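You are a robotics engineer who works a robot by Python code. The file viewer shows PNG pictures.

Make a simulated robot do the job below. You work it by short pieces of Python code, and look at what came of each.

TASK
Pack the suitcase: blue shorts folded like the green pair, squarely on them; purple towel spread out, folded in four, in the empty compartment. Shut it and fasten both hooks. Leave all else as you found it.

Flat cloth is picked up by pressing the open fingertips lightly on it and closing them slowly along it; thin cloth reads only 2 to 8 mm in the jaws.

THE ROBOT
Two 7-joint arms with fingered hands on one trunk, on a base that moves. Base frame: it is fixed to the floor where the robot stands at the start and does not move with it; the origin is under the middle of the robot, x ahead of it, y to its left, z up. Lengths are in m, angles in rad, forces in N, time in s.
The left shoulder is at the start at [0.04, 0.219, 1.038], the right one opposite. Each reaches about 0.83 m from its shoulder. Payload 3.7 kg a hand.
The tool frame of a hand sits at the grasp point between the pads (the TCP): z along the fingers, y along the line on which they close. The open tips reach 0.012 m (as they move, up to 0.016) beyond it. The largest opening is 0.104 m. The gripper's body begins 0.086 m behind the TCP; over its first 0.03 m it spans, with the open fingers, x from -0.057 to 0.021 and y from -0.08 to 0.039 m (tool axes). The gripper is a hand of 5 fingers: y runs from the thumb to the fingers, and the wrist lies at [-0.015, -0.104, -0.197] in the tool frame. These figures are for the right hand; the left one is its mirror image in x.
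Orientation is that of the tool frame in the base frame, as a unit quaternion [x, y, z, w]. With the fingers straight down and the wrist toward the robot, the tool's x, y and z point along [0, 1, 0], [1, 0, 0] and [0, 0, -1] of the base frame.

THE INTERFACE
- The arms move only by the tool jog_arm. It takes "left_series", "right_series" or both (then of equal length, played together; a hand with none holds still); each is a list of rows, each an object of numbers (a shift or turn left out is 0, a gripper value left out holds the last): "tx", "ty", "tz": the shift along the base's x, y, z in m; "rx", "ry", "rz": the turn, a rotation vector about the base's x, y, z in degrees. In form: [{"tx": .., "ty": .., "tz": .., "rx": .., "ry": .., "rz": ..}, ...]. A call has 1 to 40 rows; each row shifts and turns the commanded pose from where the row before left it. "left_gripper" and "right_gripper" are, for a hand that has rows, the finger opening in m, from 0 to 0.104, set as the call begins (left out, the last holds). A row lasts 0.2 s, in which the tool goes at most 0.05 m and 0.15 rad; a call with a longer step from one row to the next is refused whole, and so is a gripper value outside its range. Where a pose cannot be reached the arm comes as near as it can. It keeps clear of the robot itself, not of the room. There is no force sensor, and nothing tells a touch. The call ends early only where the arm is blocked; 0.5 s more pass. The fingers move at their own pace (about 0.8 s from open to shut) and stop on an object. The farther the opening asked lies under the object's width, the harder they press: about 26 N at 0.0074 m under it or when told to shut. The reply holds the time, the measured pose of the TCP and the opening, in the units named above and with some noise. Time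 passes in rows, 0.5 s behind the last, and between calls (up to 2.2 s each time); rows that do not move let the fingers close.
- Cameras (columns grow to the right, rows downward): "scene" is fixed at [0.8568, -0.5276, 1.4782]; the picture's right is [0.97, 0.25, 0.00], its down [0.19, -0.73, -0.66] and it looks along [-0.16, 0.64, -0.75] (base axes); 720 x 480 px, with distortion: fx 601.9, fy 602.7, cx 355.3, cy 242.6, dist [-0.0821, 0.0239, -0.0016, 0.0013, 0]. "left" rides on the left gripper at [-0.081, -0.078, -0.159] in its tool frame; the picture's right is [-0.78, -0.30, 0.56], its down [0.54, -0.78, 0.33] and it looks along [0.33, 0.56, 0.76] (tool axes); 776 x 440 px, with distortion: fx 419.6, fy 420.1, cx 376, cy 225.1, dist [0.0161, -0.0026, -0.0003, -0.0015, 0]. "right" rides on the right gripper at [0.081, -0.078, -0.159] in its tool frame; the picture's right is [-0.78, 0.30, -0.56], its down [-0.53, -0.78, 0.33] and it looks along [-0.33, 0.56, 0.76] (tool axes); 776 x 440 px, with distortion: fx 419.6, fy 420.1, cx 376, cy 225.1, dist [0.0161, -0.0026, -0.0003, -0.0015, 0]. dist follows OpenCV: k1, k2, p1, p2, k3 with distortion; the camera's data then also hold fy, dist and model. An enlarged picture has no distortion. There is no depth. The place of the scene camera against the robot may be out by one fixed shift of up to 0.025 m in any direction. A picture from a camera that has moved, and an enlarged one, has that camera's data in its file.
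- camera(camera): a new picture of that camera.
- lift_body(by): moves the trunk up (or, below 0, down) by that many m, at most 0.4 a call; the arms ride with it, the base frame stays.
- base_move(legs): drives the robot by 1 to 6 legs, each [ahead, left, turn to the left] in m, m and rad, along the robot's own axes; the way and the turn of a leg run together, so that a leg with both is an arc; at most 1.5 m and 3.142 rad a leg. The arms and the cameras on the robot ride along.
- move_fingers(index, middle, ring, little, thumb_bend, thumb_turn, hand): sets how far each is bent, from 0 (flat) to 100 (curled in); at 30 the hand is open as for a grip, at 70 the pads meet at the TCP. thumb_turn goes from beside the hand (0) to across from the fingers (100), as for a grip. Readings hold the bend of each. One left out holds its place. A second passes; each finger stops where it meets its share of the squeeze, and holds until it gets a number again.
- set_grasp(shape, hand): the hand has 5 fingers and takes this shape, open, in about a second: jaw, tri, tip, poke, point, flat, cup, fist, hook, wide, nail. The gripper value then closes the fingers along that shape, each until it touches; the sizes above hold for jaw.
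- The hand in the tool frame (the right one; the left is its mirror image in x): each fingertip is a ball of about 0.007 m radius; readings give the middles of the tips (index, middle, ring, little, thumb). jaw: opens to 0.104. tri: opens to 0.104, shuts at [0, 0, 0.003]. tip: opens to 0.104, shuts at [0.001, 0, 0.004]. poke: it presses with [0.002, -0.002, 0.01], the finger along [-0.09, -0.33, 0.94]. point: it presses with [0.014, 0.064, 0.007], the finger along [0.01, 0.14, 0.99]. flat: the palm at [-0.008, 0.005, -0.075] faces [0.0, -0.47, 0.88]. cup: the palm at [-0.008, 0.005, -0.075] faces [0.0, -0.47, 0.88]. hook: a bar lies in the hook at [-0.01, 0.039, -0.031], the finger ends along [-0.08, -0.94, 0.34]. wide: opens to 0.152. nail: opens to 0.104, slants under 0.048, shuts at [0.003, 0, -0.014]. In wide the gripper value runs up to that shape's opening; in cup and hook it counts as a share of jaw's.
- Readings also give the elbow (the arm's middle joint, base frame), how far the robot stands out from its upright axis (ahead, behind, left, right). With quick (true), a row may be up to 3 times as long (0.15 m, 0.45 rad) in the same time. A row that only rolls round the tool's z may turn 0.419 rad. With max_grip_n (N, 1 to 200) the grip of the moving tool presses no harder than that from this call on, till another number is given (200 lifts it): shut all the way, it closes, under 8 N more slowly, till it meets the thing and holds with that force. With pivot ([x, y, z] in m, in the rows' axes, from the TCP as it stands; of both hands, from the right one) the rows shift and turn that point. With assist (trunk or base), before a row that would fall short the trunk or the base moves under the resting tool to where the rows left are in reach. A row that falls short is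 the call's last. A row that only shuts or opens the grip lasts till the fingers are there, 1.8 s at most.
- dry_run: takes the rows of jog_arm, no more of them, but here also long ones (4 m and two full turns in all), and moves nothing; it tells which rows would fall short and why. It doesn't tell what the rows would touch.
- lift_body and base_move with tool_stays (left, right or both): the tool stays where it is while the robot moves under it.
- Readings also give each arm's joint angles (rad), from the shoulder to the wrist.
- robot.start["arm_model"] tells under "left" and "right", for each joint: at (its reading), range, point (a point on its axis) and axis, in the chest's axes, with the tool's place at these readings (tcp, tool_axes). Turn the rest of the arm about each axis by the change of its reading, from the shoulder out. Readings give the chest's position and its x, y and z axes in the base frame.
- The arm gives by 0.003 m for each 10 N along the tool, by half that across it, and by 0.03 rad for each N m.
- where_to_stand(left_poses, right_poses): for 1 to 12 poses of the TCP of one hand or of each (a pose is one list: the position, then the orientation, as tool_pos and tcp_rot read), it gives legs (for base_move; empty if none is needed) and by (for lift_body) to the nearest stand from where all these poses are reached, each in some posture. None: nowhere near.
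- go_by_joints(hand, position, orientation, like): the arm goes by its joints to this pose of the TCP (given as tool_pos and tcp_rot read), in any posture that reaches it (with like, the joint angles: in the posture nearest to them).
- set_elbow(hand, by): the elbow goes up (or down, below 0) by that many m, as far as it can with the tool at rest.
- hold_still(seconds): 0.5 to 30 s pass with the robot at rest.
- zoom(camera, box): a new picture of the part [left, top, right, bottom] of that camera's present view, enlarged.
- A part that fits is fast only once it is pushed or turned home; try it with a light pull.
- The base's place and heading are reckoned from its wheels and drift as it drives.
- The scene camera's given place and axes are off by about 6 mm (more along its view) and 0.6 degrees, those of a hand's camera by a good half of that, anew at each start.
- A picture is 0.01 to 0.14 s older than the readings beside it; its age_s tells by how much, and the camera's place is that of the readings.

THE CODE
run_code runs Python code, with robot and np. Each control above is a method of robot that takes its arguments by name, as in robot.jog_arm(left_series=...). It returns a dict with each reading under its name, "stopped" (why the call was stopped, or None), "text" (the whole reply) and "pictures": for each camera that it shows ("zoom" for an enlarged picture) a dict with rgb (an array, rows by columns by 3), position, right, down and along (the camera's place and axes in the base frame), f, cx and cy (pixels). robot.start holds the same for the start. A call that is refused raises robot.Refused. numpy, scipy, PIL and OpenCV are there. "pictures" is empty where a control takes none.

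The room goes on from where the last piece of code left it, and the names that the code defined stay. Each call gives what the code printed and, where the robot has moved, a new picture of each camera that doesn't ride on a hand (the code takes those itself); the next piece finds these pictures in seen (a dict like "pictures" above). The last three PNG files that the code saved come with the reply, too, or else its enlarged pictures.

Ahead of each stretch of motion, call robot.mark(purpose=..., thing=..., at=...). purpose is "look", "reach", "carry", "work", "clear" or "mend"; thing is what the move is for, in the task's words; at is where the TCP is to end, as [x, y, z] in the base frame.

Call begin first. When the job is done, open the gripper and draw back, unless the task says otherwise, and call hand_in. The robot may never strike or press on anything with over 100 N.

Request:
begin()

```text
The code runs in /workdir/runs/start0.
time: 0.0
left_tool_pos: [0.5739, 0.152, 0.983]
left_tcp_rot: [0.708, 0.707, 0.0, 0.001]
left_grip_width: 0.1035
left_shape: jaw
left_bend: [30.0, 30.0, 30.0, 30.0, 30.0, 97.0]
left_fingertips: [[-0.0059, 0.0573, 0.0024], [0.011, 0.0587, 0.004], [0.028, 0.0604, 0.0], [0.0433, 0.0573, -0.0192], [-0.0001, -0.0593, 0.0021]]
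left_joint angles: [1.374, 0.457, -0.771, 1.604, 0.813, -1.838, 0.726]
left_elbow: [0.3281, 0.347, 0.9951]
right_tool_pos: [0.436, -0.2308, 0.9762]
right_tcp_rot: [0.708, 0.706, -0.002, -0.003]
right_grip_width: 0.1035
right_shape: jaw
right_bend: [30.0, 30.0, 30.0, 30.0, 30.0, 97.0]
right_fingertips: [[0.0057, 0.0573, 0.003], [-0.0114, 0.0586, 0.0037], [-0.0273, 0.0587, 0.0001], [-0.0426, 0.0579, -0.0191], [-0.0004, -0.0588, 0.0015]]
right_joint angles: [1.33, 0.927, -0.737, 2.162, -1.951, 1.883, -2.176]
right_elbow: [0.239, -0.465, 1.0042]
trunk travel left (down, up): [-0.275, 0.196]
robot x, y, heading: [0.0012, -0.0014, -0.003]
stands out: [0.65, 0.41, 0.42, 0.54]
chest position: [0.0022, -0.0007, 1.0372]
chest axes: [[1.0, 0.0, -0.0019], [0.0, 1.0, 0.0006], [0.0019, -0.0006, 1.0]]
at 0 s; pictures: scene
```

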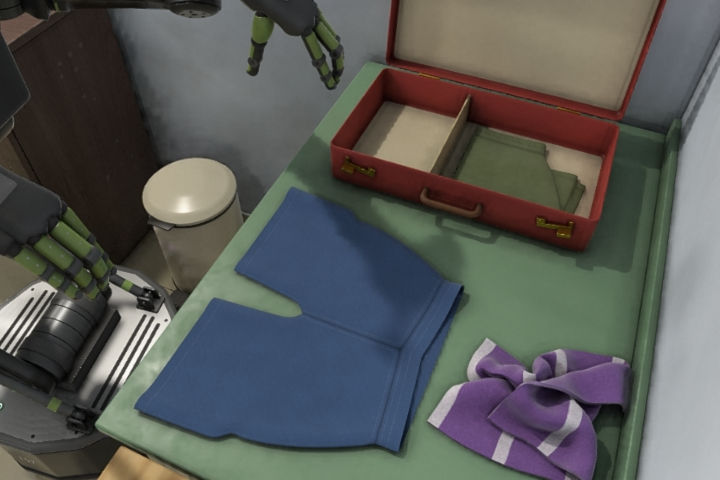

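```python
from PIL import Image
import json
print(robot.start.keys())
for k,v in robot.start.items():
    if k!='pictures': print(k, v)
P={}
for c in ['scene','left','right']:
    r=robot.camera(camera=c); p=r['pictures'][c]; P[c]=p
    print(c,{k:v for k,v in p.items() if k!='rgb'})
    im=Image.fromarray(p['rgb']); im.resize((im.width*2,im.height*2),Image.LANCZOS).save(f'{c}0.png')
```

```text
dict_keys(['stopped', 'text', 'time', 'left_tool_pos', 'left_tcp_rot', 'left_grip_width', 'left_shape', 'left_bend', 'left_fingertips', 'left_joint angles', 'left_elbow', 'right_tool_pos', 'right_tcp_rot', 'right_grip_width', 'right_shape', 'right_bend', 'right_fingertips', 'right_joint angles', 'right_elbow', 'trunk travel left (down, up)', 'robot x, y, heading', 'stands out', 'chest position', 'chest axes', 'pictures', 'arm_model'])
stopped None
text time: 0.0
left_tool_pos: [0.5739, 0.152, 0.983]
left_tcp_rot: [0.708, 0.707, 0.0, 0.001]
left_grip_width: 0.1035
left_shape: jaw
left_bend: [30.0, 30.0, 30.0, 30.0, 30.0, 97.0]
left_fingertips: [[-0.0059, 0.0573, 0.0024], [0.011, 0.0587, 0.004], [0.028, 0.0604, 0.0], [0.0433, 0.0573, -0.0192], [-0.0001, -0.0593, 0.0021]]
left_joint angles: [1.374, 0.457, -0.771, 1.604, 0.813, -1.838, 0.726]
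left_elbow: [0.3281, 0.347, 0.9951]
right_tool_pos: [0.436, -0.2308, 0.9762]
right_tcp_rot: [0.708, 0.706, -0.002, -0.003]
right_grip_width: 0.1035
right_shape: jaw
right_bend: [30.0, 30.0, 30.0, 30.0, 30.0, 97.0]
right_fingertips: [[0.0057, 0.0573, 0.003], [-0.0114, 0.0586, 0.0037], [-0.0273, 0.0587, 0.0001], [-0.0426, 0.0579, -0.0191], [-0.0004, -0.0588, 0.0015]]
right_joint angles: [1.33, 0.927, -0.737, 2.162, -1.951, 1.883, -2.176]
right_elbow: [0.239, -0.465, 1.0042]
trunk travel left (down, up): [-0.275, 0.196]
robot x, y, heading: [0.0012, -0.0014, -0.003]
stands out: [0.65, 0.41, 0.42, 0.54]
chest position: [0.0022, -0.0007, 1.0372]
chest axes: [[1.0, 0.0, -0.0019], [0.0, 1.0, 0.0006], [0.0019, -0.0006, 1.0]]
time 0.0
left_tool_pos [0.5739, 0.152, 0.983]
left_tcp_rot [0.708, 0.707, 0.0, 0.001]
left_grip_width 0.1035
left_shape jaw
left_bend [30.0, 30.0, 30.0, 30.0, 30.0, 97.0]
left_fingertips [[-0.0059, 0.0573, 0.0024], [0.011, 0.0587, 0.004], [0.028, 0.0604, 0.0], [0.0433, 0.0573, -0.0192], [-0.0001, -0.0593, 0.0021]]
left_joint angles [1.374, 0.457, -0.771, 1.604, 0.813, -1.838, 0.726]
left_elbow [0.3281, 0.347, 0.9951]
right_tool_pos [0.436, -0.2308, 0.9762]
right_tcp_rot [0.708, 0.706, -0.002, -0.003]
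right_grip_width 0.1035
right_shape jaw
right_bend [30.0, 30.0, 30.0, 30.0, 30.0, 97.0]
right_fingertips [[0.0057, 0.0573, 0.003], [-0.0114, 0.0586, 0.0037], [-0.0273, 0.0587, 0.0001], [-0.0426, 0.0579, -0.0191], [-0.0004, -0.0588, 0.0015]]
right_joint angles [1.33, 0.927, -0.737, 2.162, -1.951, 1.883, -2.176]
right_elbow [0.239, -0.465, 1.0042]
trunk travel left (down, up) [-0.275, 0.196]
robot x, y, heading [0.0012, -0.0014, -0.003]
stands out [0.65, 0.41, 0.42, 0.54]
chest position [0.0022, -0.0007, 1.0372]
chest axes [[1.0, 0.0, -0.0019], [0.0, 1.0, 0.0006], [0.0019, -0.0006, 1.0]]
arm_model {'left': {'at': [1.37323, 0.45815, -0.77178, 1.60361, 0.81402, -1.83818, 0.72536], 'range': [[-1.15192, 2.96706], [-0.40143, 2.56563], [-2.56563, 2.56563], [0.03491, 2.51327], [-2.86234, 2.86234], [-2.00713, 2.00713], [-3.00197, 3.00197]], 'point': [[0.038, 0.1512, 0.0006], [0.038, 0.2198, 0.0005], [0.1218, 0.2618, -0.0161], [0.3259, 0.3475, -0.042], [0.3825, 0.2961, 0.0157], [0.4647, 0.1688, 0.1449], [0.498, 0.1686, 0.1011]], 'axis': [[0.0, -1.0, 0.0006], [0.1945, 0.0006, 0.9809], [-0.8797, -0.4422, 0.1747], [0.1753, -0.6432, -0.7453], [-0.4129, 0.6393, -0.6488], [-0.5295, -0.748, -0.4001], [-0.6056, 0.0031, 0.7957]], 'slides': [False, False, False, False, False, False, False], 'tcp': [0.5701, 0.1531, -0.0518], 'tool_axes': [[0.0022, 1.0, -0.0022], [1.0, -0.0022, 0.0048], [0.0048, -0.0022, -1.0]]}, 'right': {'at': [1.32942, 0.92712, -0.73566, 2.16299, -1.95128, 1.88286, -2.17695], 'range': [[-1.15192, 2.96706], [-0.40143, 2.56563], [-2.56563, 2.56563], [0.03491, 2.51327], [-2.86234, 2.86234], [-2.00713, 2.00713], [-3.00197, 3.00197]], 'point': [[0.038, -0.15, 0.0008], [0.038, -0.2185, 0.0008], [0.0935, -0.2946, -0.0127], [0.2369, -0.4642, -0.0324], [0.2781, -0.3998, 0.0254], [0.3285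, -0.2443, 0.139], [0.3615, -0.2444, 0.095]], 'axis': [[0.0, -1.0, 0.0006], [-0.2373, -0.0006, -0.9714], [0.583, -0.8, -0.1419], [-0.4168, -0.4445, 0.7929], [0.2533, 0.781, 0.5709], [-0.6557, 0.5725, -0.4922], [0.5992, -0.0021, -0.8006]], 'slides': [False, False, False, False, False, False, False], 'tcp': [0.4324, -0.2297, -0.0585], 'tool_axes': [[0.0039, 1.0, 0.0003], [1.0, -0.0039, -0.0033], [-0.0033, 0.0003, -1.0]]}}
scene {'position': array([ 0.8568, -0.5276,  1.4782]), 'right': array([0.969 , 0.2471, 0.    ]), 'down': array([ 0.1862, -0.73  , -0.6576]), 'along': array([-0.1625,  0.6372, -0.7534]), 'f': 601.9, 'cx': 355.3, 'cy': 242.6, 'fy': 602.7, 'dist': array([-0.0821,  0.0239, -0.0016,  0.0013,  0.    ]), 'model': 'radial', 'age_s': 0.069}
left {'position': array([0.4954, 0.0718, 1.141 ]), 'right': array([-0.2965, -0.7759, -0.5568]), 'down': array([-0.7761,  0.5355, -0.333 ]), 'along': array([ 0.5565,  0.3334, -0.761 ]), 'f': 419.6, 'cx': 376.0, 'cy': 225.1, 'fy': 420.1, 'dist': array([ 0.0161, -0.0026, -0.0003, -0.0015,  0.    ]), 'model': 'radial', 'age_s': 0.081}
right {'position': array([ 0.3584, -0.149 ,  1.1357]), 'right': array([ 0.2981, -0.7783,  0.5527]), 'down': array([-0.781 , -0.5317, -0.3275]), 'along': array([ 0.5488, -0.334 , -0.7663]), 'f': 419.6, 'cx': 376.0, 'cy': 225.1, 'fy': 420.1, 'dist': array([ 0.0161, -0.0026, -0.0003, -0.0015,  0.    ]), 'model': 'radial', 'age_s': 0.067}
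at 0 s; pictures: scene0.png, left0.png, right0.png
```

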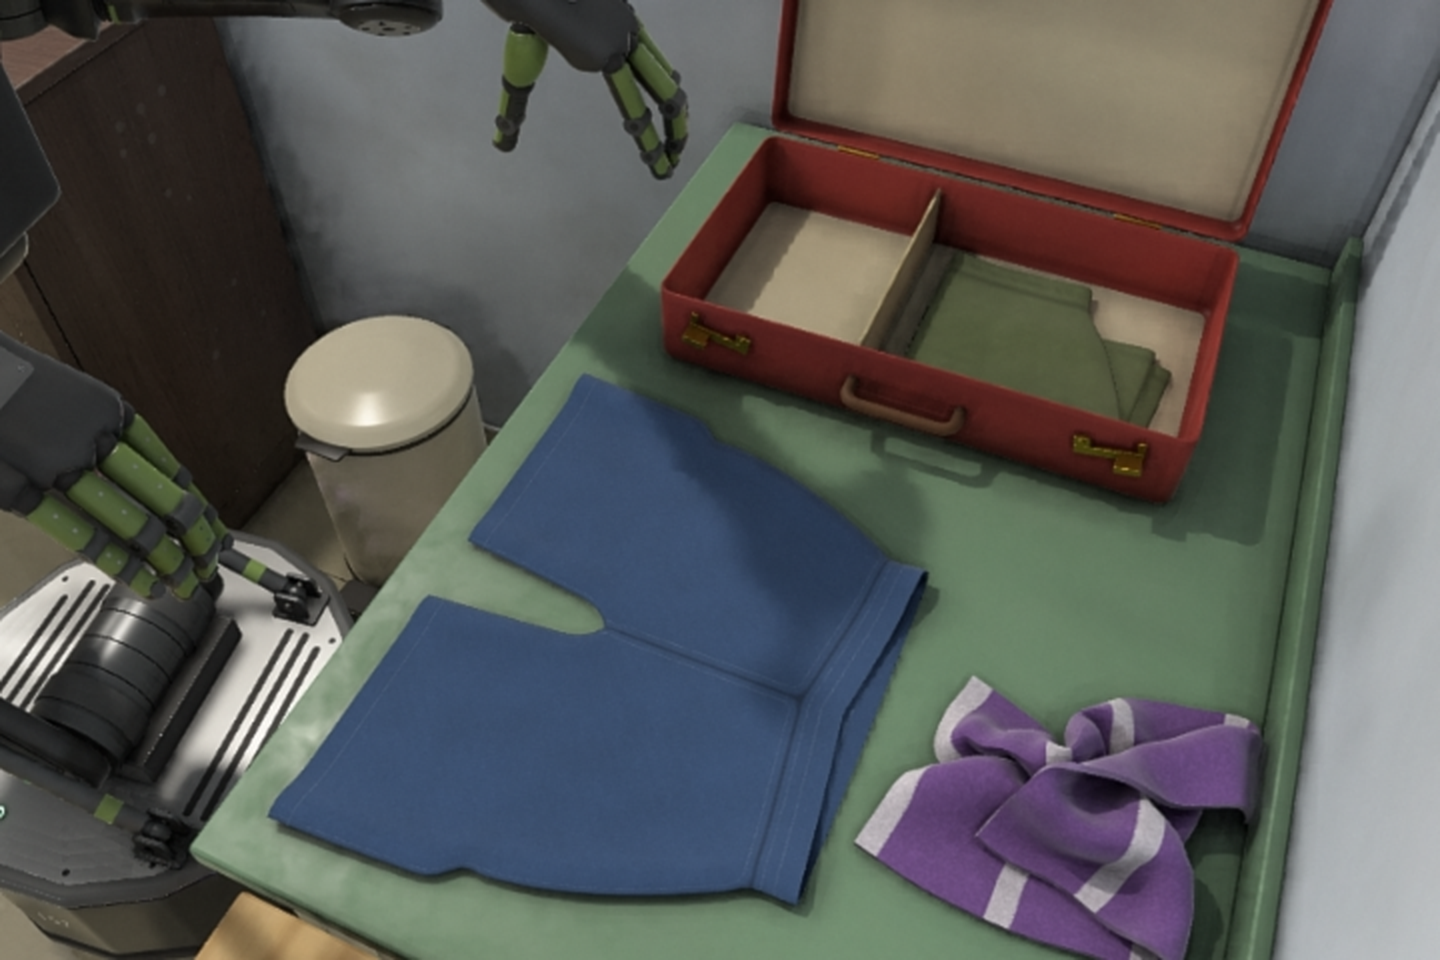

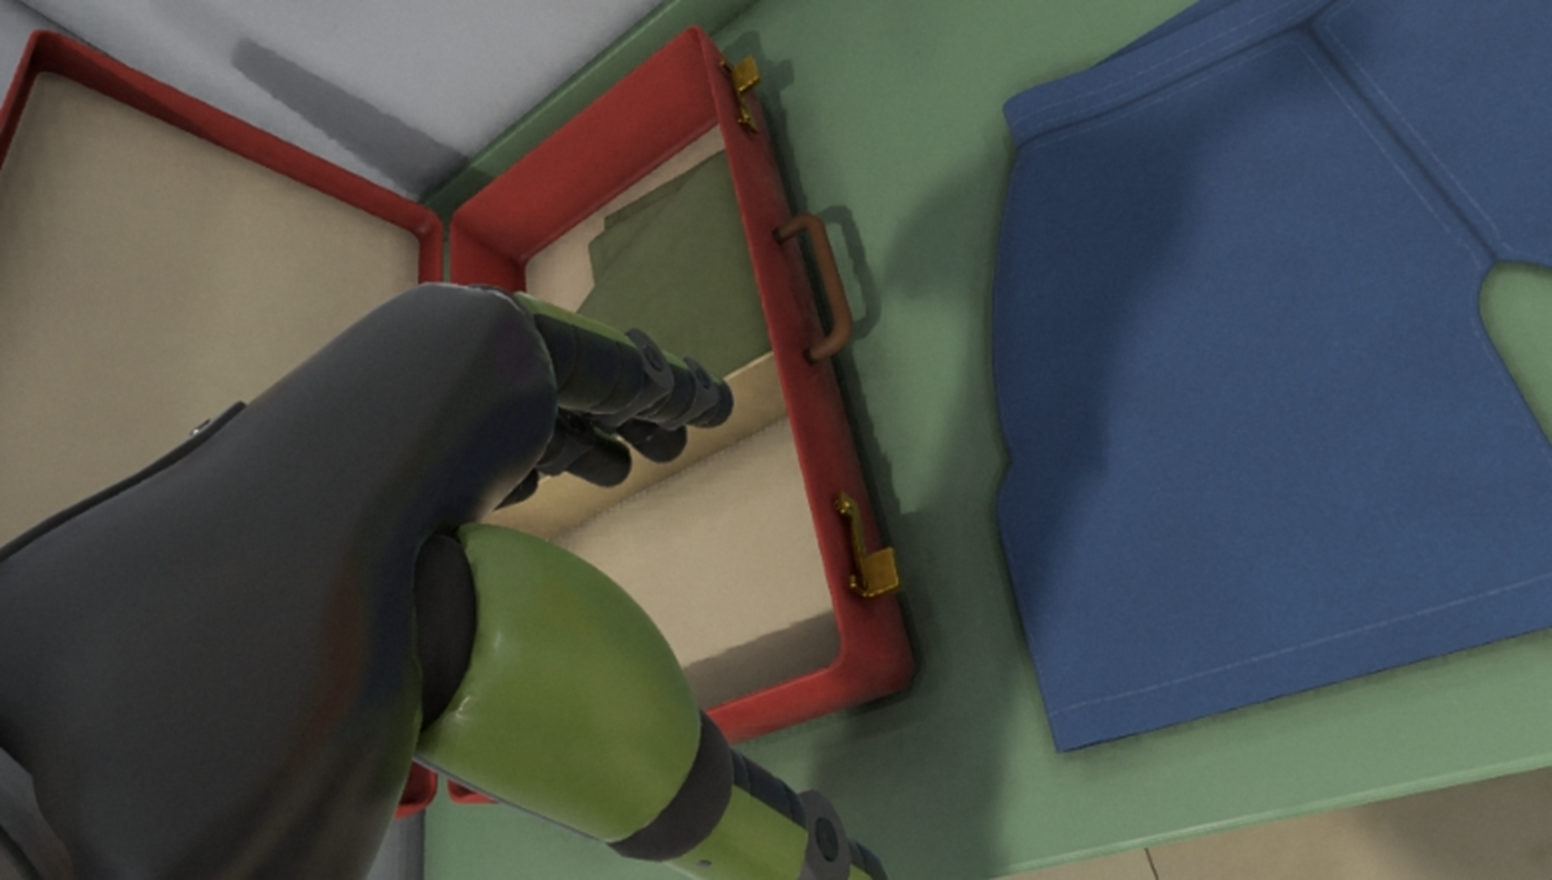

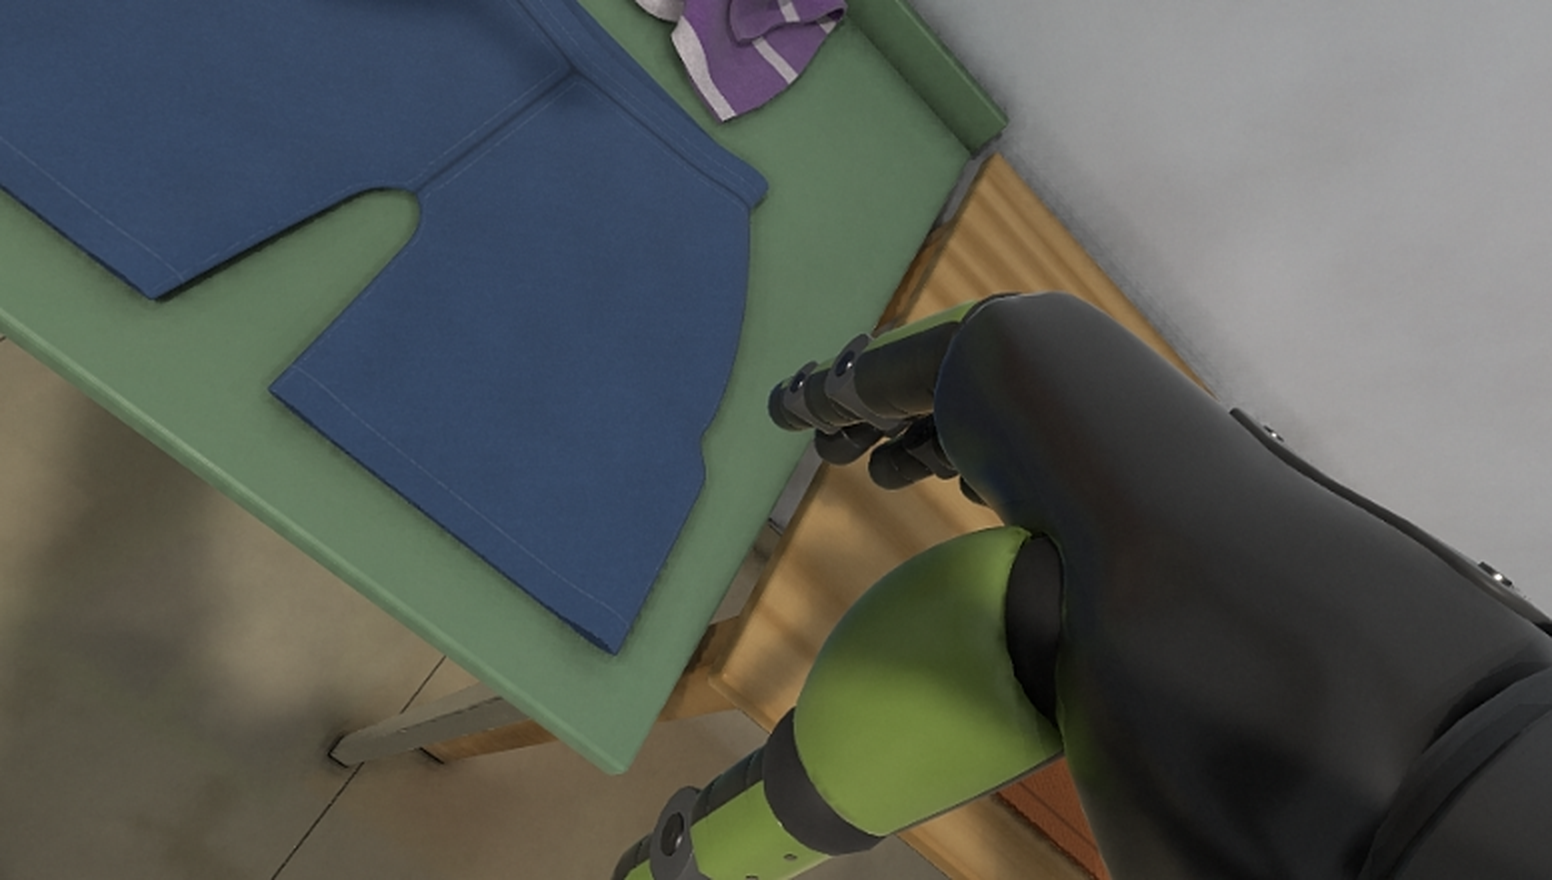

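```python
import cv2
from scipy.spatial.transform import Rotation as Rot
def K(p): return np.array([[p['f'],0,p['cx']],[0,p.get('fy',p['f']),p['cy']],[0,0,1.]])
def D(p):
    d=p.get('dist'); 
    return np.zeros(5) if d is None else np.array(d,float)
def RM(p): return np.array([p['right'],p['down'],p['along']],float)
def ray(p,u,v):
    n=cv2.undistortPoints(np.array([[[u,v]]],float),K(p),D(p))[0,0]
    d=RM(p).T@np.array([n[0],n[1],1.]); return np.array(p['position'],float),d/np.linalg.norm(d)
def onz(p,u,v,z):
    o,d=ray(p,u,v); return o+d*(z-o[2])/d[2]
def proj(p,X):
    X=np.atleast_2d(np.array(X,float)); Y=(X-np.array(p['position']))@RM(p).T
    uv,_=cv2.projectPoints(Y,np.zeros(3),np.zeros(3),K(p),D(p)); return uv[:,0]
def tri(*obs):
    A=np.zeros((3,3));b=np.zeros(3);rs=[]
    for p,u,v in obs:
        o,d=ray(p,u,v);M=np.eye(3)-np.outer(d,d);A+=M;b+=M@o;rs.append((o,M))
    X=np.linalg.solve(A,b); return X.round(4),[round(float(np.linalg.norm(M@(X-o))),4) for o,M in rs]
s,l,r_=P['scene'],P['left'],P['right']
print('crotch',tri((s,605/2,629/2),(l,1495/2,262/2),(r_,417/2,193/2)))
print('crotch lr',tri((l,1495/2,262/2),(r_,417/2,193/2)))
print('seam top',tri((s,801/2,697/2),(l,1305/2,28/2),(r_,573/2,68/2)))
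print('seam top lr',tri((l,1305/2,28/2),(r_,573/2,68/2)))
print('hem L out',tri((s,585/2,375/2),(l,1059/2,751/2)))
print('hem L in',tri((s,470/2,540/2),(r_,155/2,298/2)))
print('hem R in',tri((s,428/2,597/2),(r_,271/2,390/2)))
print('hem R out',tri((s,271/2,815/2),(r_,615/2,653/2)))
print('waist R',tri((s,800/2,903/2),(r_,768/2,187/2)))
print('waist L',tri((s,927/2,571/2),(l,1004/2,103/2)))
print('table corner',tri((s,193/2,850/2),(r_,620/2,770/2)))
for i,b in enumerate([[430,100,620,240],[320,130,420,200],[510,195,610,265]]):
    z=robot.zoom(camera='scene',box=b)['pictures']['zoom']; Image.fromarray(z['rgb']).save(f'z{i}.png'); P[f'z{i}']=z
print({k:v for k,v in z.items() if k!='rgb'},z['rgb'].shape)
```

```text
crotch (array([ 0.6541, -0.0807,  0.7526]), [0.0138, 0.0044, 0.0102])
crotch lr (array([ 0.6555, -0.0877,  0.7407]), [0.0009, 0.0009])
seam top (array([ 0.8026, -0.1036,  0.7542]), [0.0147, 0.0054, 0.0097])
seam top lr (array([ 0.8053, -0.1108,  0.7441]), [0.0001, 0.0001])
hem L out (array([0.5621, 0.1611, 0.7664]), [0.0093, 0.0093])
hem L in (array([ 0.5322, -0.0298,  0.7546]), [0.0127, 0.0127])
hem R in (array([ 0.5214, -0.0864,  0.7556]), [0.0114, 0.0114])
hem R out (array([ 0.4896, -0.2746,  0.7626]), [0.0106, 0.0106])
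waist R (array([ 0.8332, -0.2461,  0.7559]), [0.0123, 0.0123])
waist L (array([0.874 , 0.0204, 0.7704]), [0.0086, 0.0086])
table corner (array([ 0.4455, -0.3048,  0.7508]), [0.0094, 0.0094])
{'position': array([ 0.8568, -0.5276,  1.4782]), 'right': array([0.969 , 0.2471, 0.    ]), 'down': array([ 0.1862, -0.73  , -0.6576]), 'along': array([-0.1625,  0.6372, -0.7534]), 'f': 4092.3, 'cx': -1045.5, 'cy': 326.4, 'age_s': 0.069} (482, 720, 3)
at 0 s; pictures: z0.png, z1.png, z2.png
```

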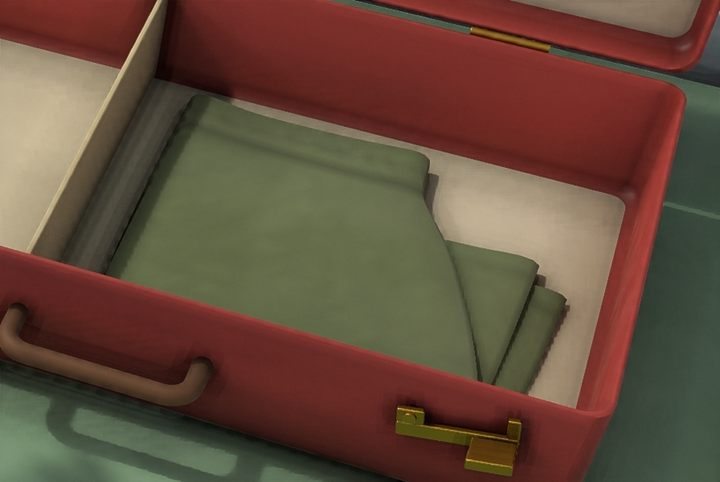

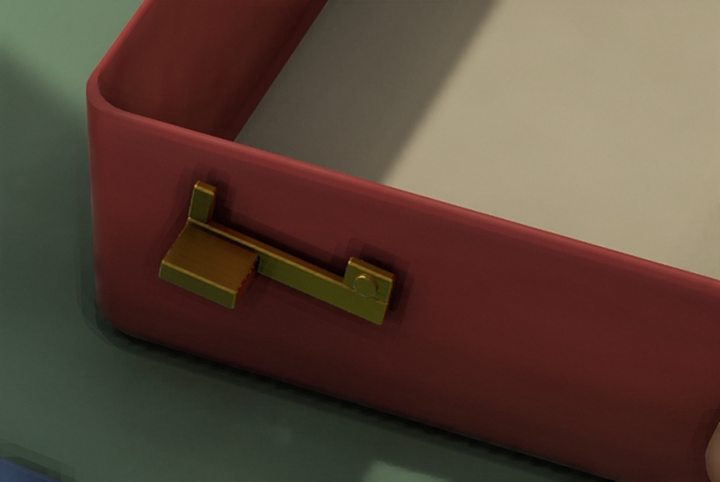

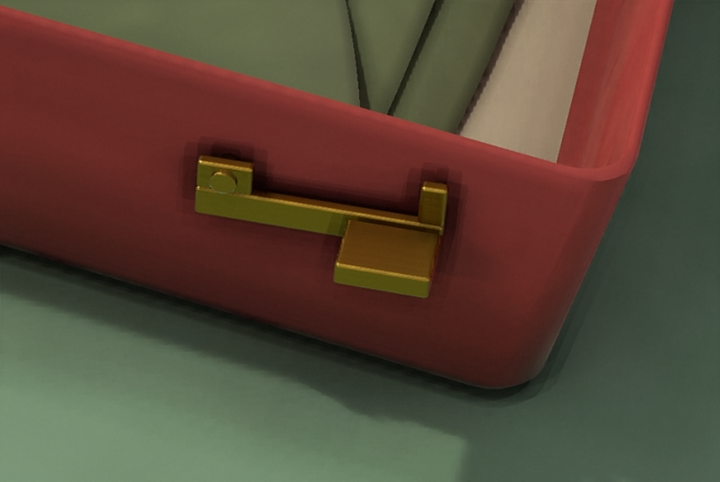

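```python
for i,(c,b) in enumerate([('left',[250,0,450,200]),('left',[370,220,490,370]),('scene',[230,0,370,100])]):
    z=robot.zoom(camera=c,box=b)['pictures']['zoom']; Image.fromarray(z['rgb']).save(f'y{i}.png'); P[f'y{i}']=z; print(z['rgb'].shape)
```

```text
(443, 776, 3)
(443, 776, 3)
(482, 720, 3)
at 0 s; pictures: y0.png, y1.png, y2.png
```

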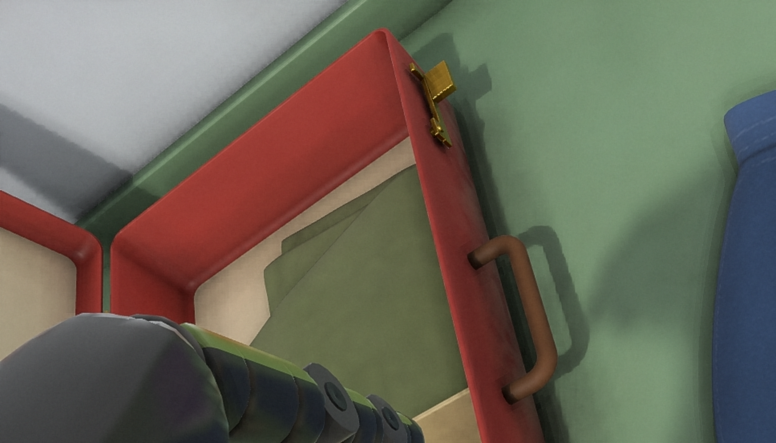

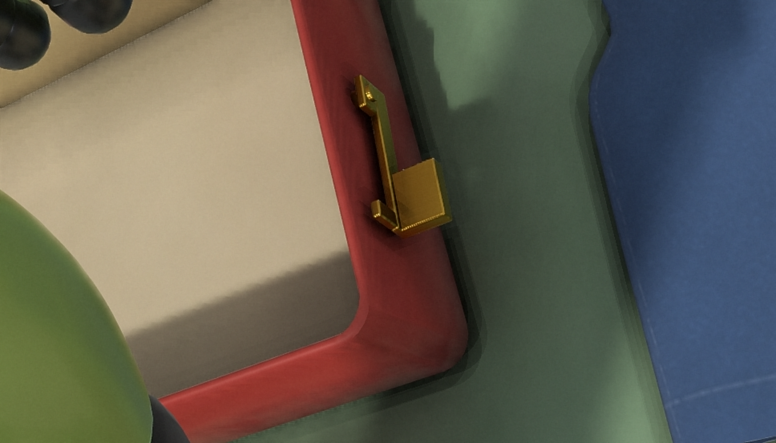

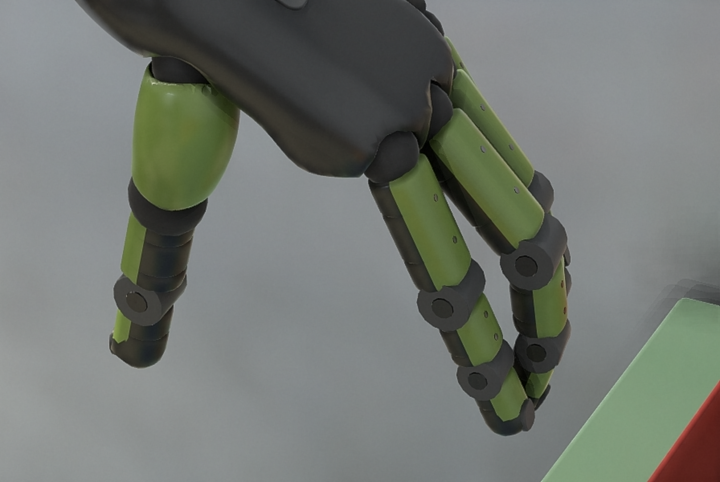

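```python
from scipy.optimize import least_squares
st=robot.start
def tips(rd,h):
    R=Rot.from_quat(rd[h+'_tcp_rot']); return np.array(rd[h+'_tool_pos'])+R.apply(np.array(rd[h+'_fingertips']))
tl=tips(st,'left'); tr=tips(st,'right'); print(tl,tr)
print(proj(P['y2'],tl), proj(s,tr)*2)
def adj(p,dx):
    q=dict(p); R=Rot.from_rotvec(dx[3:6])
    q['position']=np.array(p['position'])+dx[:3]
    for k in('right','down','along'): q[k]=R.apply(p[k])
    return q
# obs: (cam group, pic, u, v)
H=lambda g,u,v:(g,{'s':s,'l':l,'r':r_}[g],u/2-0.25,v/2-0.25)
pts={
'crotch':[H('s',605,629),H('l',1495,262),H('r',417,193)],
'seam':[H('s',801,697),H('l',1305,28),H('r',573,68)],
'hLo':[H('s',585,375),H('l',1059,751)],
'hLi':[H('s',470,540),H('r',155,298)],
'hRi':[H('s',428,597),H('r',271,390)],
'hRo':[H('s',271,815),H('r',615,653)],
'wR':[H('s',800,903),H('r',768,187)],
'wL':[H('s',927,571),H('l',1004,103)],
'towel':[H('s',856,843),H('r',723,121)],
'pivA':[('s',P['z1'],364,286),('l',P['y1'],370,96)],
'tabA':[('s',P['z1'],161,263),('l',P['y1'],443,222)],
'tabA2':[('s',P['z1'],236,294),('l',P['y1'],433,158)],
'pivB':[('s',P['z2'],222,182),('l',P['y0'],440,131)],
'hand1':[('s',P['z0'],18,310),('l',P['y0'],509,395)],
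'hand2':[('s',P['z0'],202,364),('l',P['y0'],474,260)],
'gr1':[('s',P['z0'],537,264),('l',P['y0'],264,269)],
'gr2':[('s',P['z0'],565,298),('l',P['y0'],282,240)],
}
known=[(P['y2'],143,347,tl[4]),(P['y2'],503,413,tl[0])]
names=list(pts)
def res(x):
    c={'s':x[0:6],'l':x[6:12],'r':x[12:18]}; out=[]
    out+=list(c['s'][:3]/0.02)+list(c['s'][3:]/0.008)
    for g in 'lr': out+=list(c[g][:3]/0.004)+list(c[g][3:]/0.006)
    for i,n in enumerate(names):
        X=x[18+3*i:21+3*i]
        for g,p,u,v in pts[n]:
            out+=list((proj(adj(p,c[g]),X)[0]-[u,v])/p['f']/0.002)
    for p,u,v,X in known: out+=list((proj(adj(p,c['s']),X)[0]-[u,v])/p['f']/0.005)
    for n in ['hLo','hLi','hRi','hRo','crotch']:
        i=names.index(n); out.append((x[20+3*i]-x[-1])/0.003)
    return np.array(out)
x0=np.concatenate([np.zeros(18)]+[tri(*[o[1:] for o in pts[n]])[0] for n in names]+[[0.74]])
sol=least_squares(res,x0); x=sol.x
print(sol.cost, x[:18].reshape(3,6).round(4), x[-1])
for i,n in enumerate(names): print(n,x[18+3*i:21+3*i].round(4))
CAL=x[:6].copy()
def ortho(p,z,x0=0.35,x1=1.25,y0=-0.45,y1=0.65,res=0.001,name=None,grid=0.1):
    xs=np.arange(x1,x0,-res); ys=np.arange(y1,y0,-res)
    YY,XX=np.meshgrid(ys,xs)
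    W=np.stack([XX.ravel(),YY.ravel(),np.full(XX.size,z)],1)
    Y=(W-np.array(p['position']))@RM(p).T
    a=Y[:,0]/Y[:,2]; b=Y[:,1]/Y[:,2]; k=D(p); r2=a*a+b*b; f=1+k[0]*r2+k[1]*r2*r2
    a2=a*f+2*k[2]*a*b+k[3]*(r2+2*a*a); b2=b*f+k[2]*(r2+2*b*b)+2*k[3]*a*b
    u=a2*p['f']+p['cx']; v=b2*p.get('fy',p['f'])+p['cy']; u[Y[:,2]<=0]=-10
    im=cv2.remap(np.ascontiguousarray(p['rgb']),u.reshape(XX.shape).astype('f4'),v.reshape(XX.shape).astype('f4'),cv2.INTER_CUBIC)
    if grid:
        ov=im.copy()
        for g in np.arange(np.ceil(x0/grid)*grid,x1,grid):
            j=int(round((x1-g)/res)); cv2.line(ov,(0,j),(im.shape[1],j),(255,255,0),1); cv2.putText(im,f'{g:.2f}',(2,j-2),0,0.45,(255,255,255),1);cv2.putText(ov,f'{g:.2f}',(2,j-2),0,0.45,(255,255,255),1)
        for g in np.arange(np.ceil(y0/grid)*grid,y1,grid):
            j=int(round((y1-g)/res)); cv2.line(ov,(j,0),(j,im.shape[0]),(255,255,0),1); cv2.putText(im,f'{g:.2f}',(j+2,12),0,0.45,(255,255,255),1);cv2.putText(ov,f'{g:.2f}',(j+2,12),0,0.45,(255,255,255),1)
        im=cv2.addWeighted(im,0.7,ov,0.3,0)
    if name: Image.fromarray(im).save(name)
    return im
S=adj(s,CAL)
_=ortho(S,x[-1],name='o.png')
```

```text
[[0.63119493 0.14601569 0.98068938]
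 [0.63262109 0.16291141 0.9790675 ]
 [0.63433948 0.17991463 0.98304588]
 [0.63123401 0.19524614 1.00221985]
 [0.51460294 0.15198079 0.98081627]] [[ 0.49329328 -0.22525756  0.97280274]
 [ 0.49453984 -0.24236015  0.97206955]
 [ 0.49462023 -0.25826548  0.97564642]
 [ 0.49391264 -0.27359049  0.99483009]
 [ 0.37718997 -0.23103182  0.97511543]]
[[448.91149675 458.75079401]
 [469.69788181 431.92410715]
 [490.28038246 390.03845598]
 [492.19592648 306.03376531]
 [ 89.45160802 391.55477198]] [[191.48183875 567.19410731]
 [177.57857972 593.59104506]
 [159.66019875 613.69466474]
 [129.10352401 615.54724638]
 [  2.58639607 529.85679344]]
3.304287396575537 [[-0.0127 -0.0143 -0.0073 -0.0011 -0.0033  0.0015]
 [ 0.     -0.0012  0.0004 -0.0013  0.0024  0.0007]
 [-0.0008  0.0023  0.0013  0.0022 -0.0019  0.001 ]] 0.7526816789721448
crotch [ 0.6505 -0.0853  0.7502]
seam [ 0.7978 -0.108   0.7532]
hLo [0.5558 0.1565 0.7538]
hLi [ 0.5264 -0.037   0.7529]
hRi [ 0.5165 -0.0923  0.7524]
hRo [ 0.4862 -0.2827  0.7541]
wR [ 0.8276 -0.2519  0.7542]
wL [0.8683 0.0135 0.7654]
towel [ 0.8541 -0.2034  0.7517]
pivA [0.6863 0.1839 0.7969]
tabA [0.6364 0.1791 0.7965]
tabA2 [0.6565 0.1737 0.7958]
pivB [0.9664 0.1401 0.7973]
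hand1 [0.7818 0.1727 0.7887]
hand2 [0.8718 0.1581 0.7895]
gr1 [1.0314 0.306  0.7584]
gr2 [1.0459 0.2858 0.7565]
at 0 s; pictures: o.png
```

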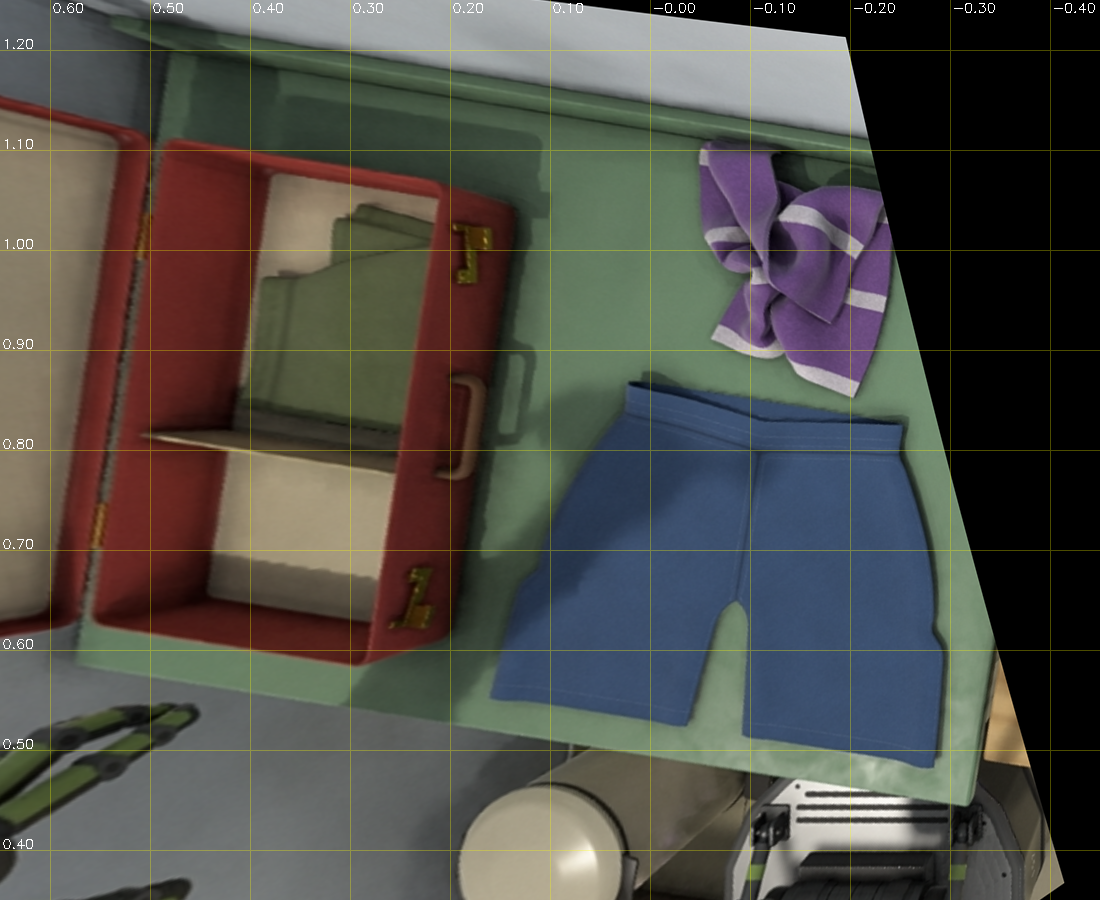

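```python
def snap(c,box=None):
    p=(robot.zoom(camera=c,box=box)['pictures']['zoom'] if box else robot.camera(camera=c)['pictures'][c])
    return adj(p,CAL) if c=='scene' else p
def save(p,name,k=1):
    im=Image.fromarray(p['rgb'] if isinstance(p,dict) else p); im.resize((int(im.width*k),int(im.height*k)),Image.LANCZOS).save(name)
g=snap('scene',[480,110,600,220]); 
a=g['rgb'].astype(float); a=np.clip((a-20)*2.0,0,255).astype('u1'); save(a,'g.png',2)
z=snap('scene',[320,40,640,260]); save(z,'c.png',2); P['c']=z
im=ortho(adj(P['z0'],CAL),0.76,0.75,1.12,0.15,0.48,0.0004,grid=0.05)
im2=ortho(P['y0'],0.76,0.75,1.12,0.15,0.48,0.0004,grid=0.05)
save(np.hstack([im,im2]),'o.png')
```

```text
at 0 s; pictures: g.png, c.png, o.png
```

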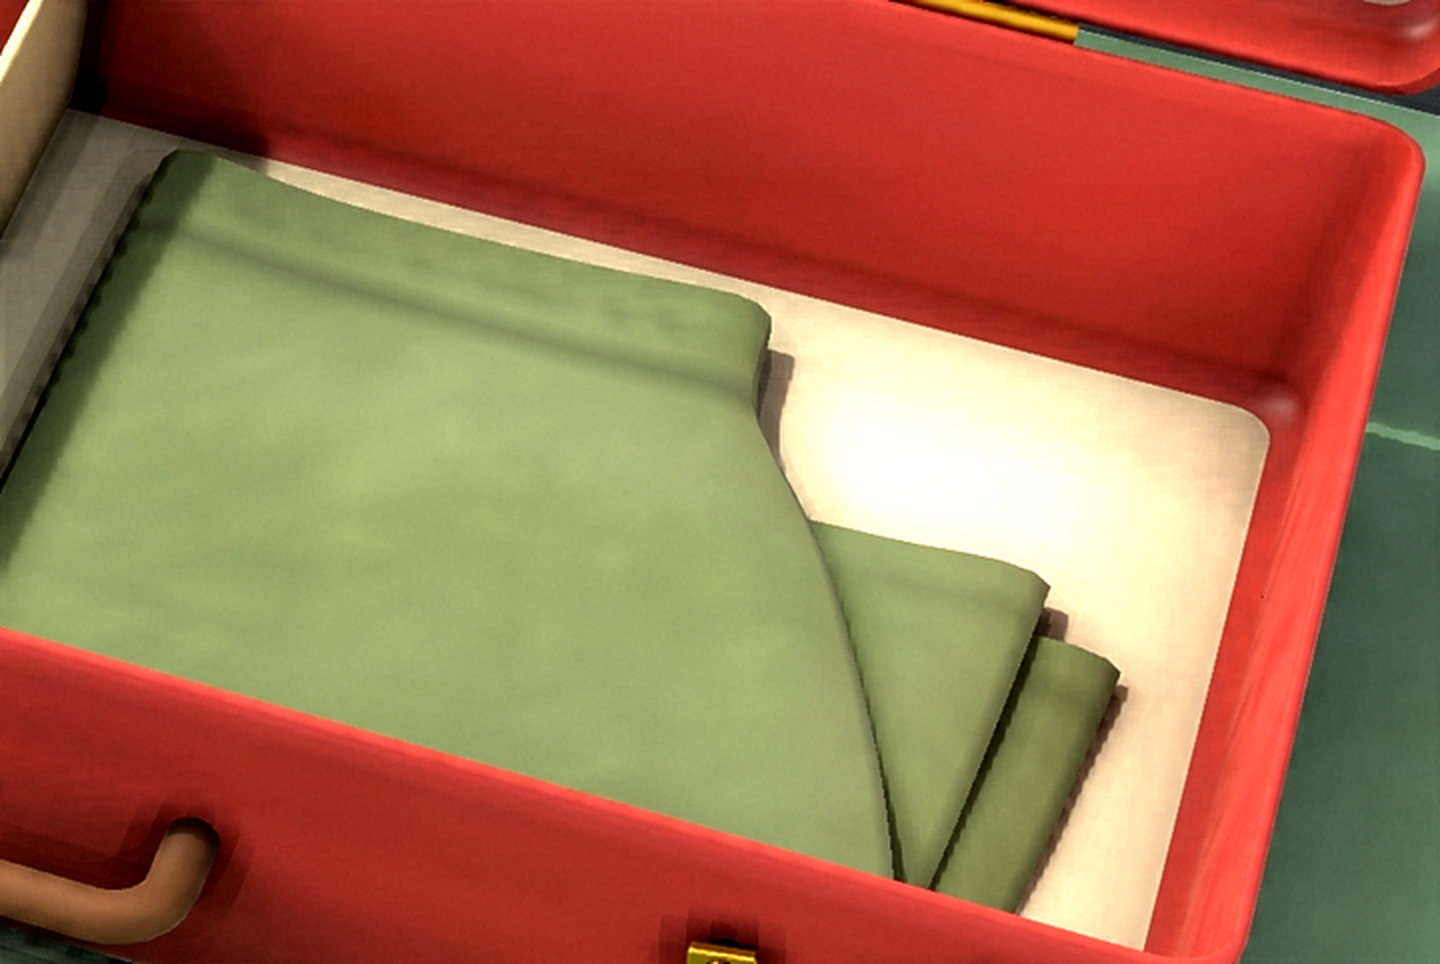

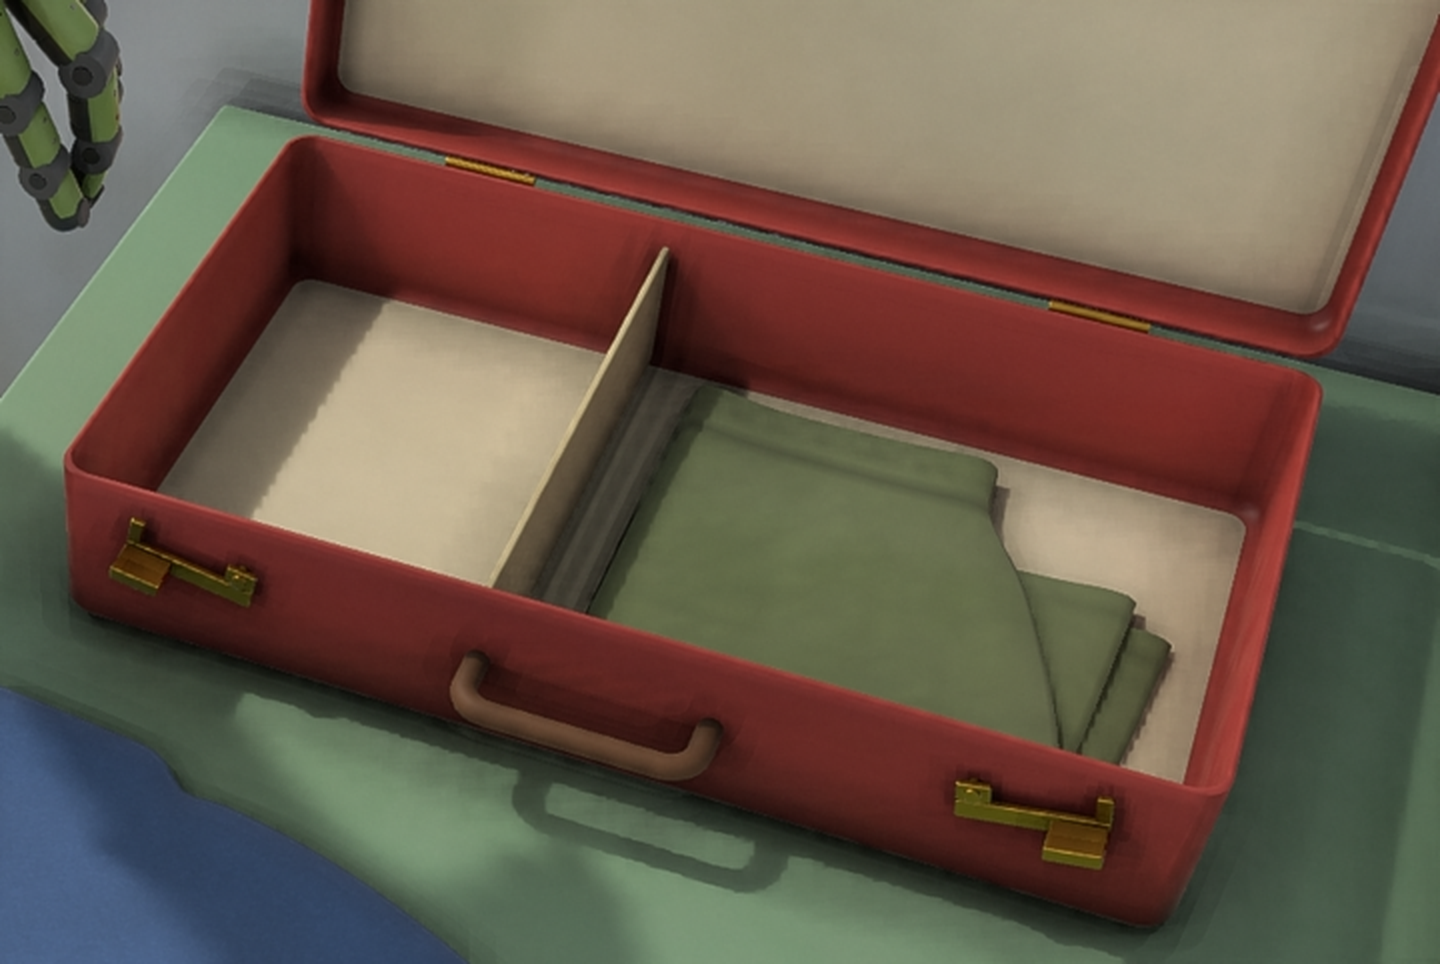

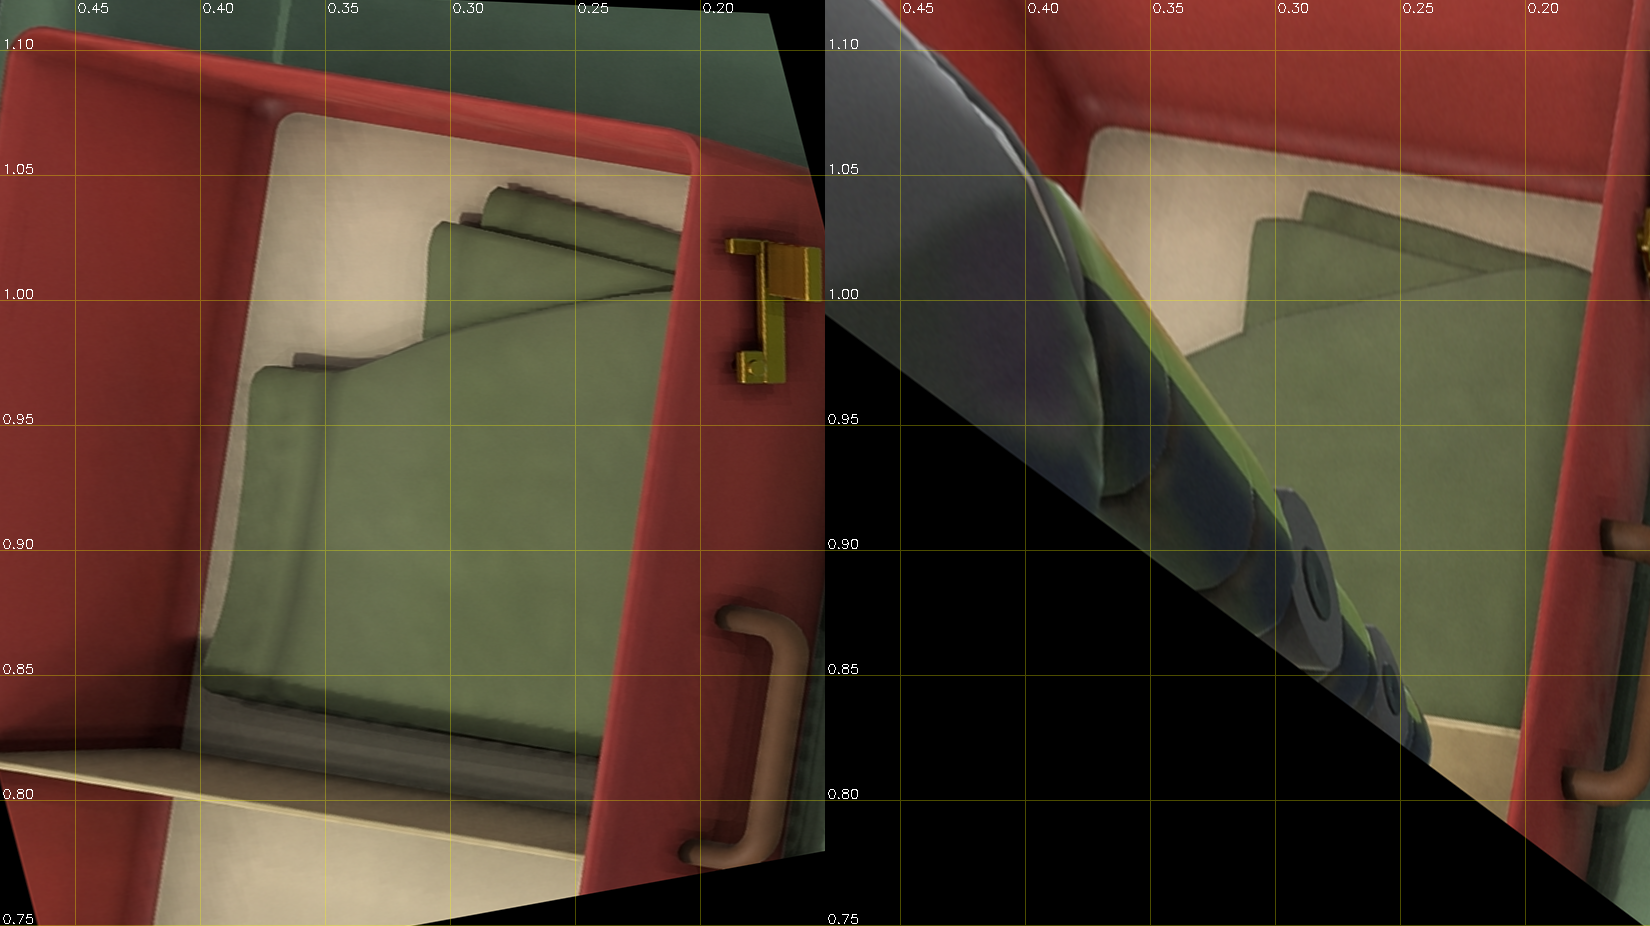

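```python
L=adj(l,x[6:12]); Rr=adj(r_,x[12:18]); c=P['c']
print('rim FL',tri((c,66/2,463/2),(L,845/2,676/2)))
print('rim FR',tri((c,1230/2,793/2),(L,697/2,28/2)))
print('rim BR',tri((c,1320/2,378/2),(L,451/2,216/2)))
print('floor BR',tri((c,1245/2,517/2),(L,526/2,262/2)))
print('lid BR',tri((c,1330/2,352/2),(L,441/2,217/2)))
for n,(u,v) in dict(FL=(66,463),FR=(1230,793),BR=(1320,378),BL=(293,140),divF=(492,585),divB=(667,248),h1=(490,170),h2=(1100,316)).items(): print(n,onz(c,u/2,v/2,0.83).round(3))
a=ortho(S,0.0,-0.5,0.9,-0.4,1.0,0.002); b=ortho(S,0.22,-0.5,0.9,-0.4,1.0,0.002)
save(np.hstack([a,b]),'o.png')
save(ortho(Rr,0.0,0.0,1.4,-1.0,0.5,0.002),'o2.png')
z=snap('scene',[0,130,260,480]); save(z,'c.png',2)
```

```text
rim FL (array([0.6086, 0.2115, 0.8155]), [0.002, 0.002])
rim FR (array([1.0475, 0.1377, 0.8209]), [0.0013, 0.0013])
rim BR (array([1.0851, 0.3814, 0.8236]), [0.0004, 0.0004])
floor BR (array([1.0769, 0.3747, 0.7538]), [0.001, 0.001])
lid BR (array([1.0866, 0.3887, 0.8294]), [0.0021, 0.0021])
FL [0.615 0.197 0.83 ]
FR [1.045 0.13  0.83 ]
BR [1.083 0.373 0.83 ]
BL [0.651 0.433 0.83 ]
divF [0.785 0.17  0.83 ]
divB [0.82  0.395 0.83 ]
h1 [0.739 0.432 0.83 ]
h2 [0.997 0.393 0.83 ]
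at 0 s; pictures: o.png, o2.png, c.png
```

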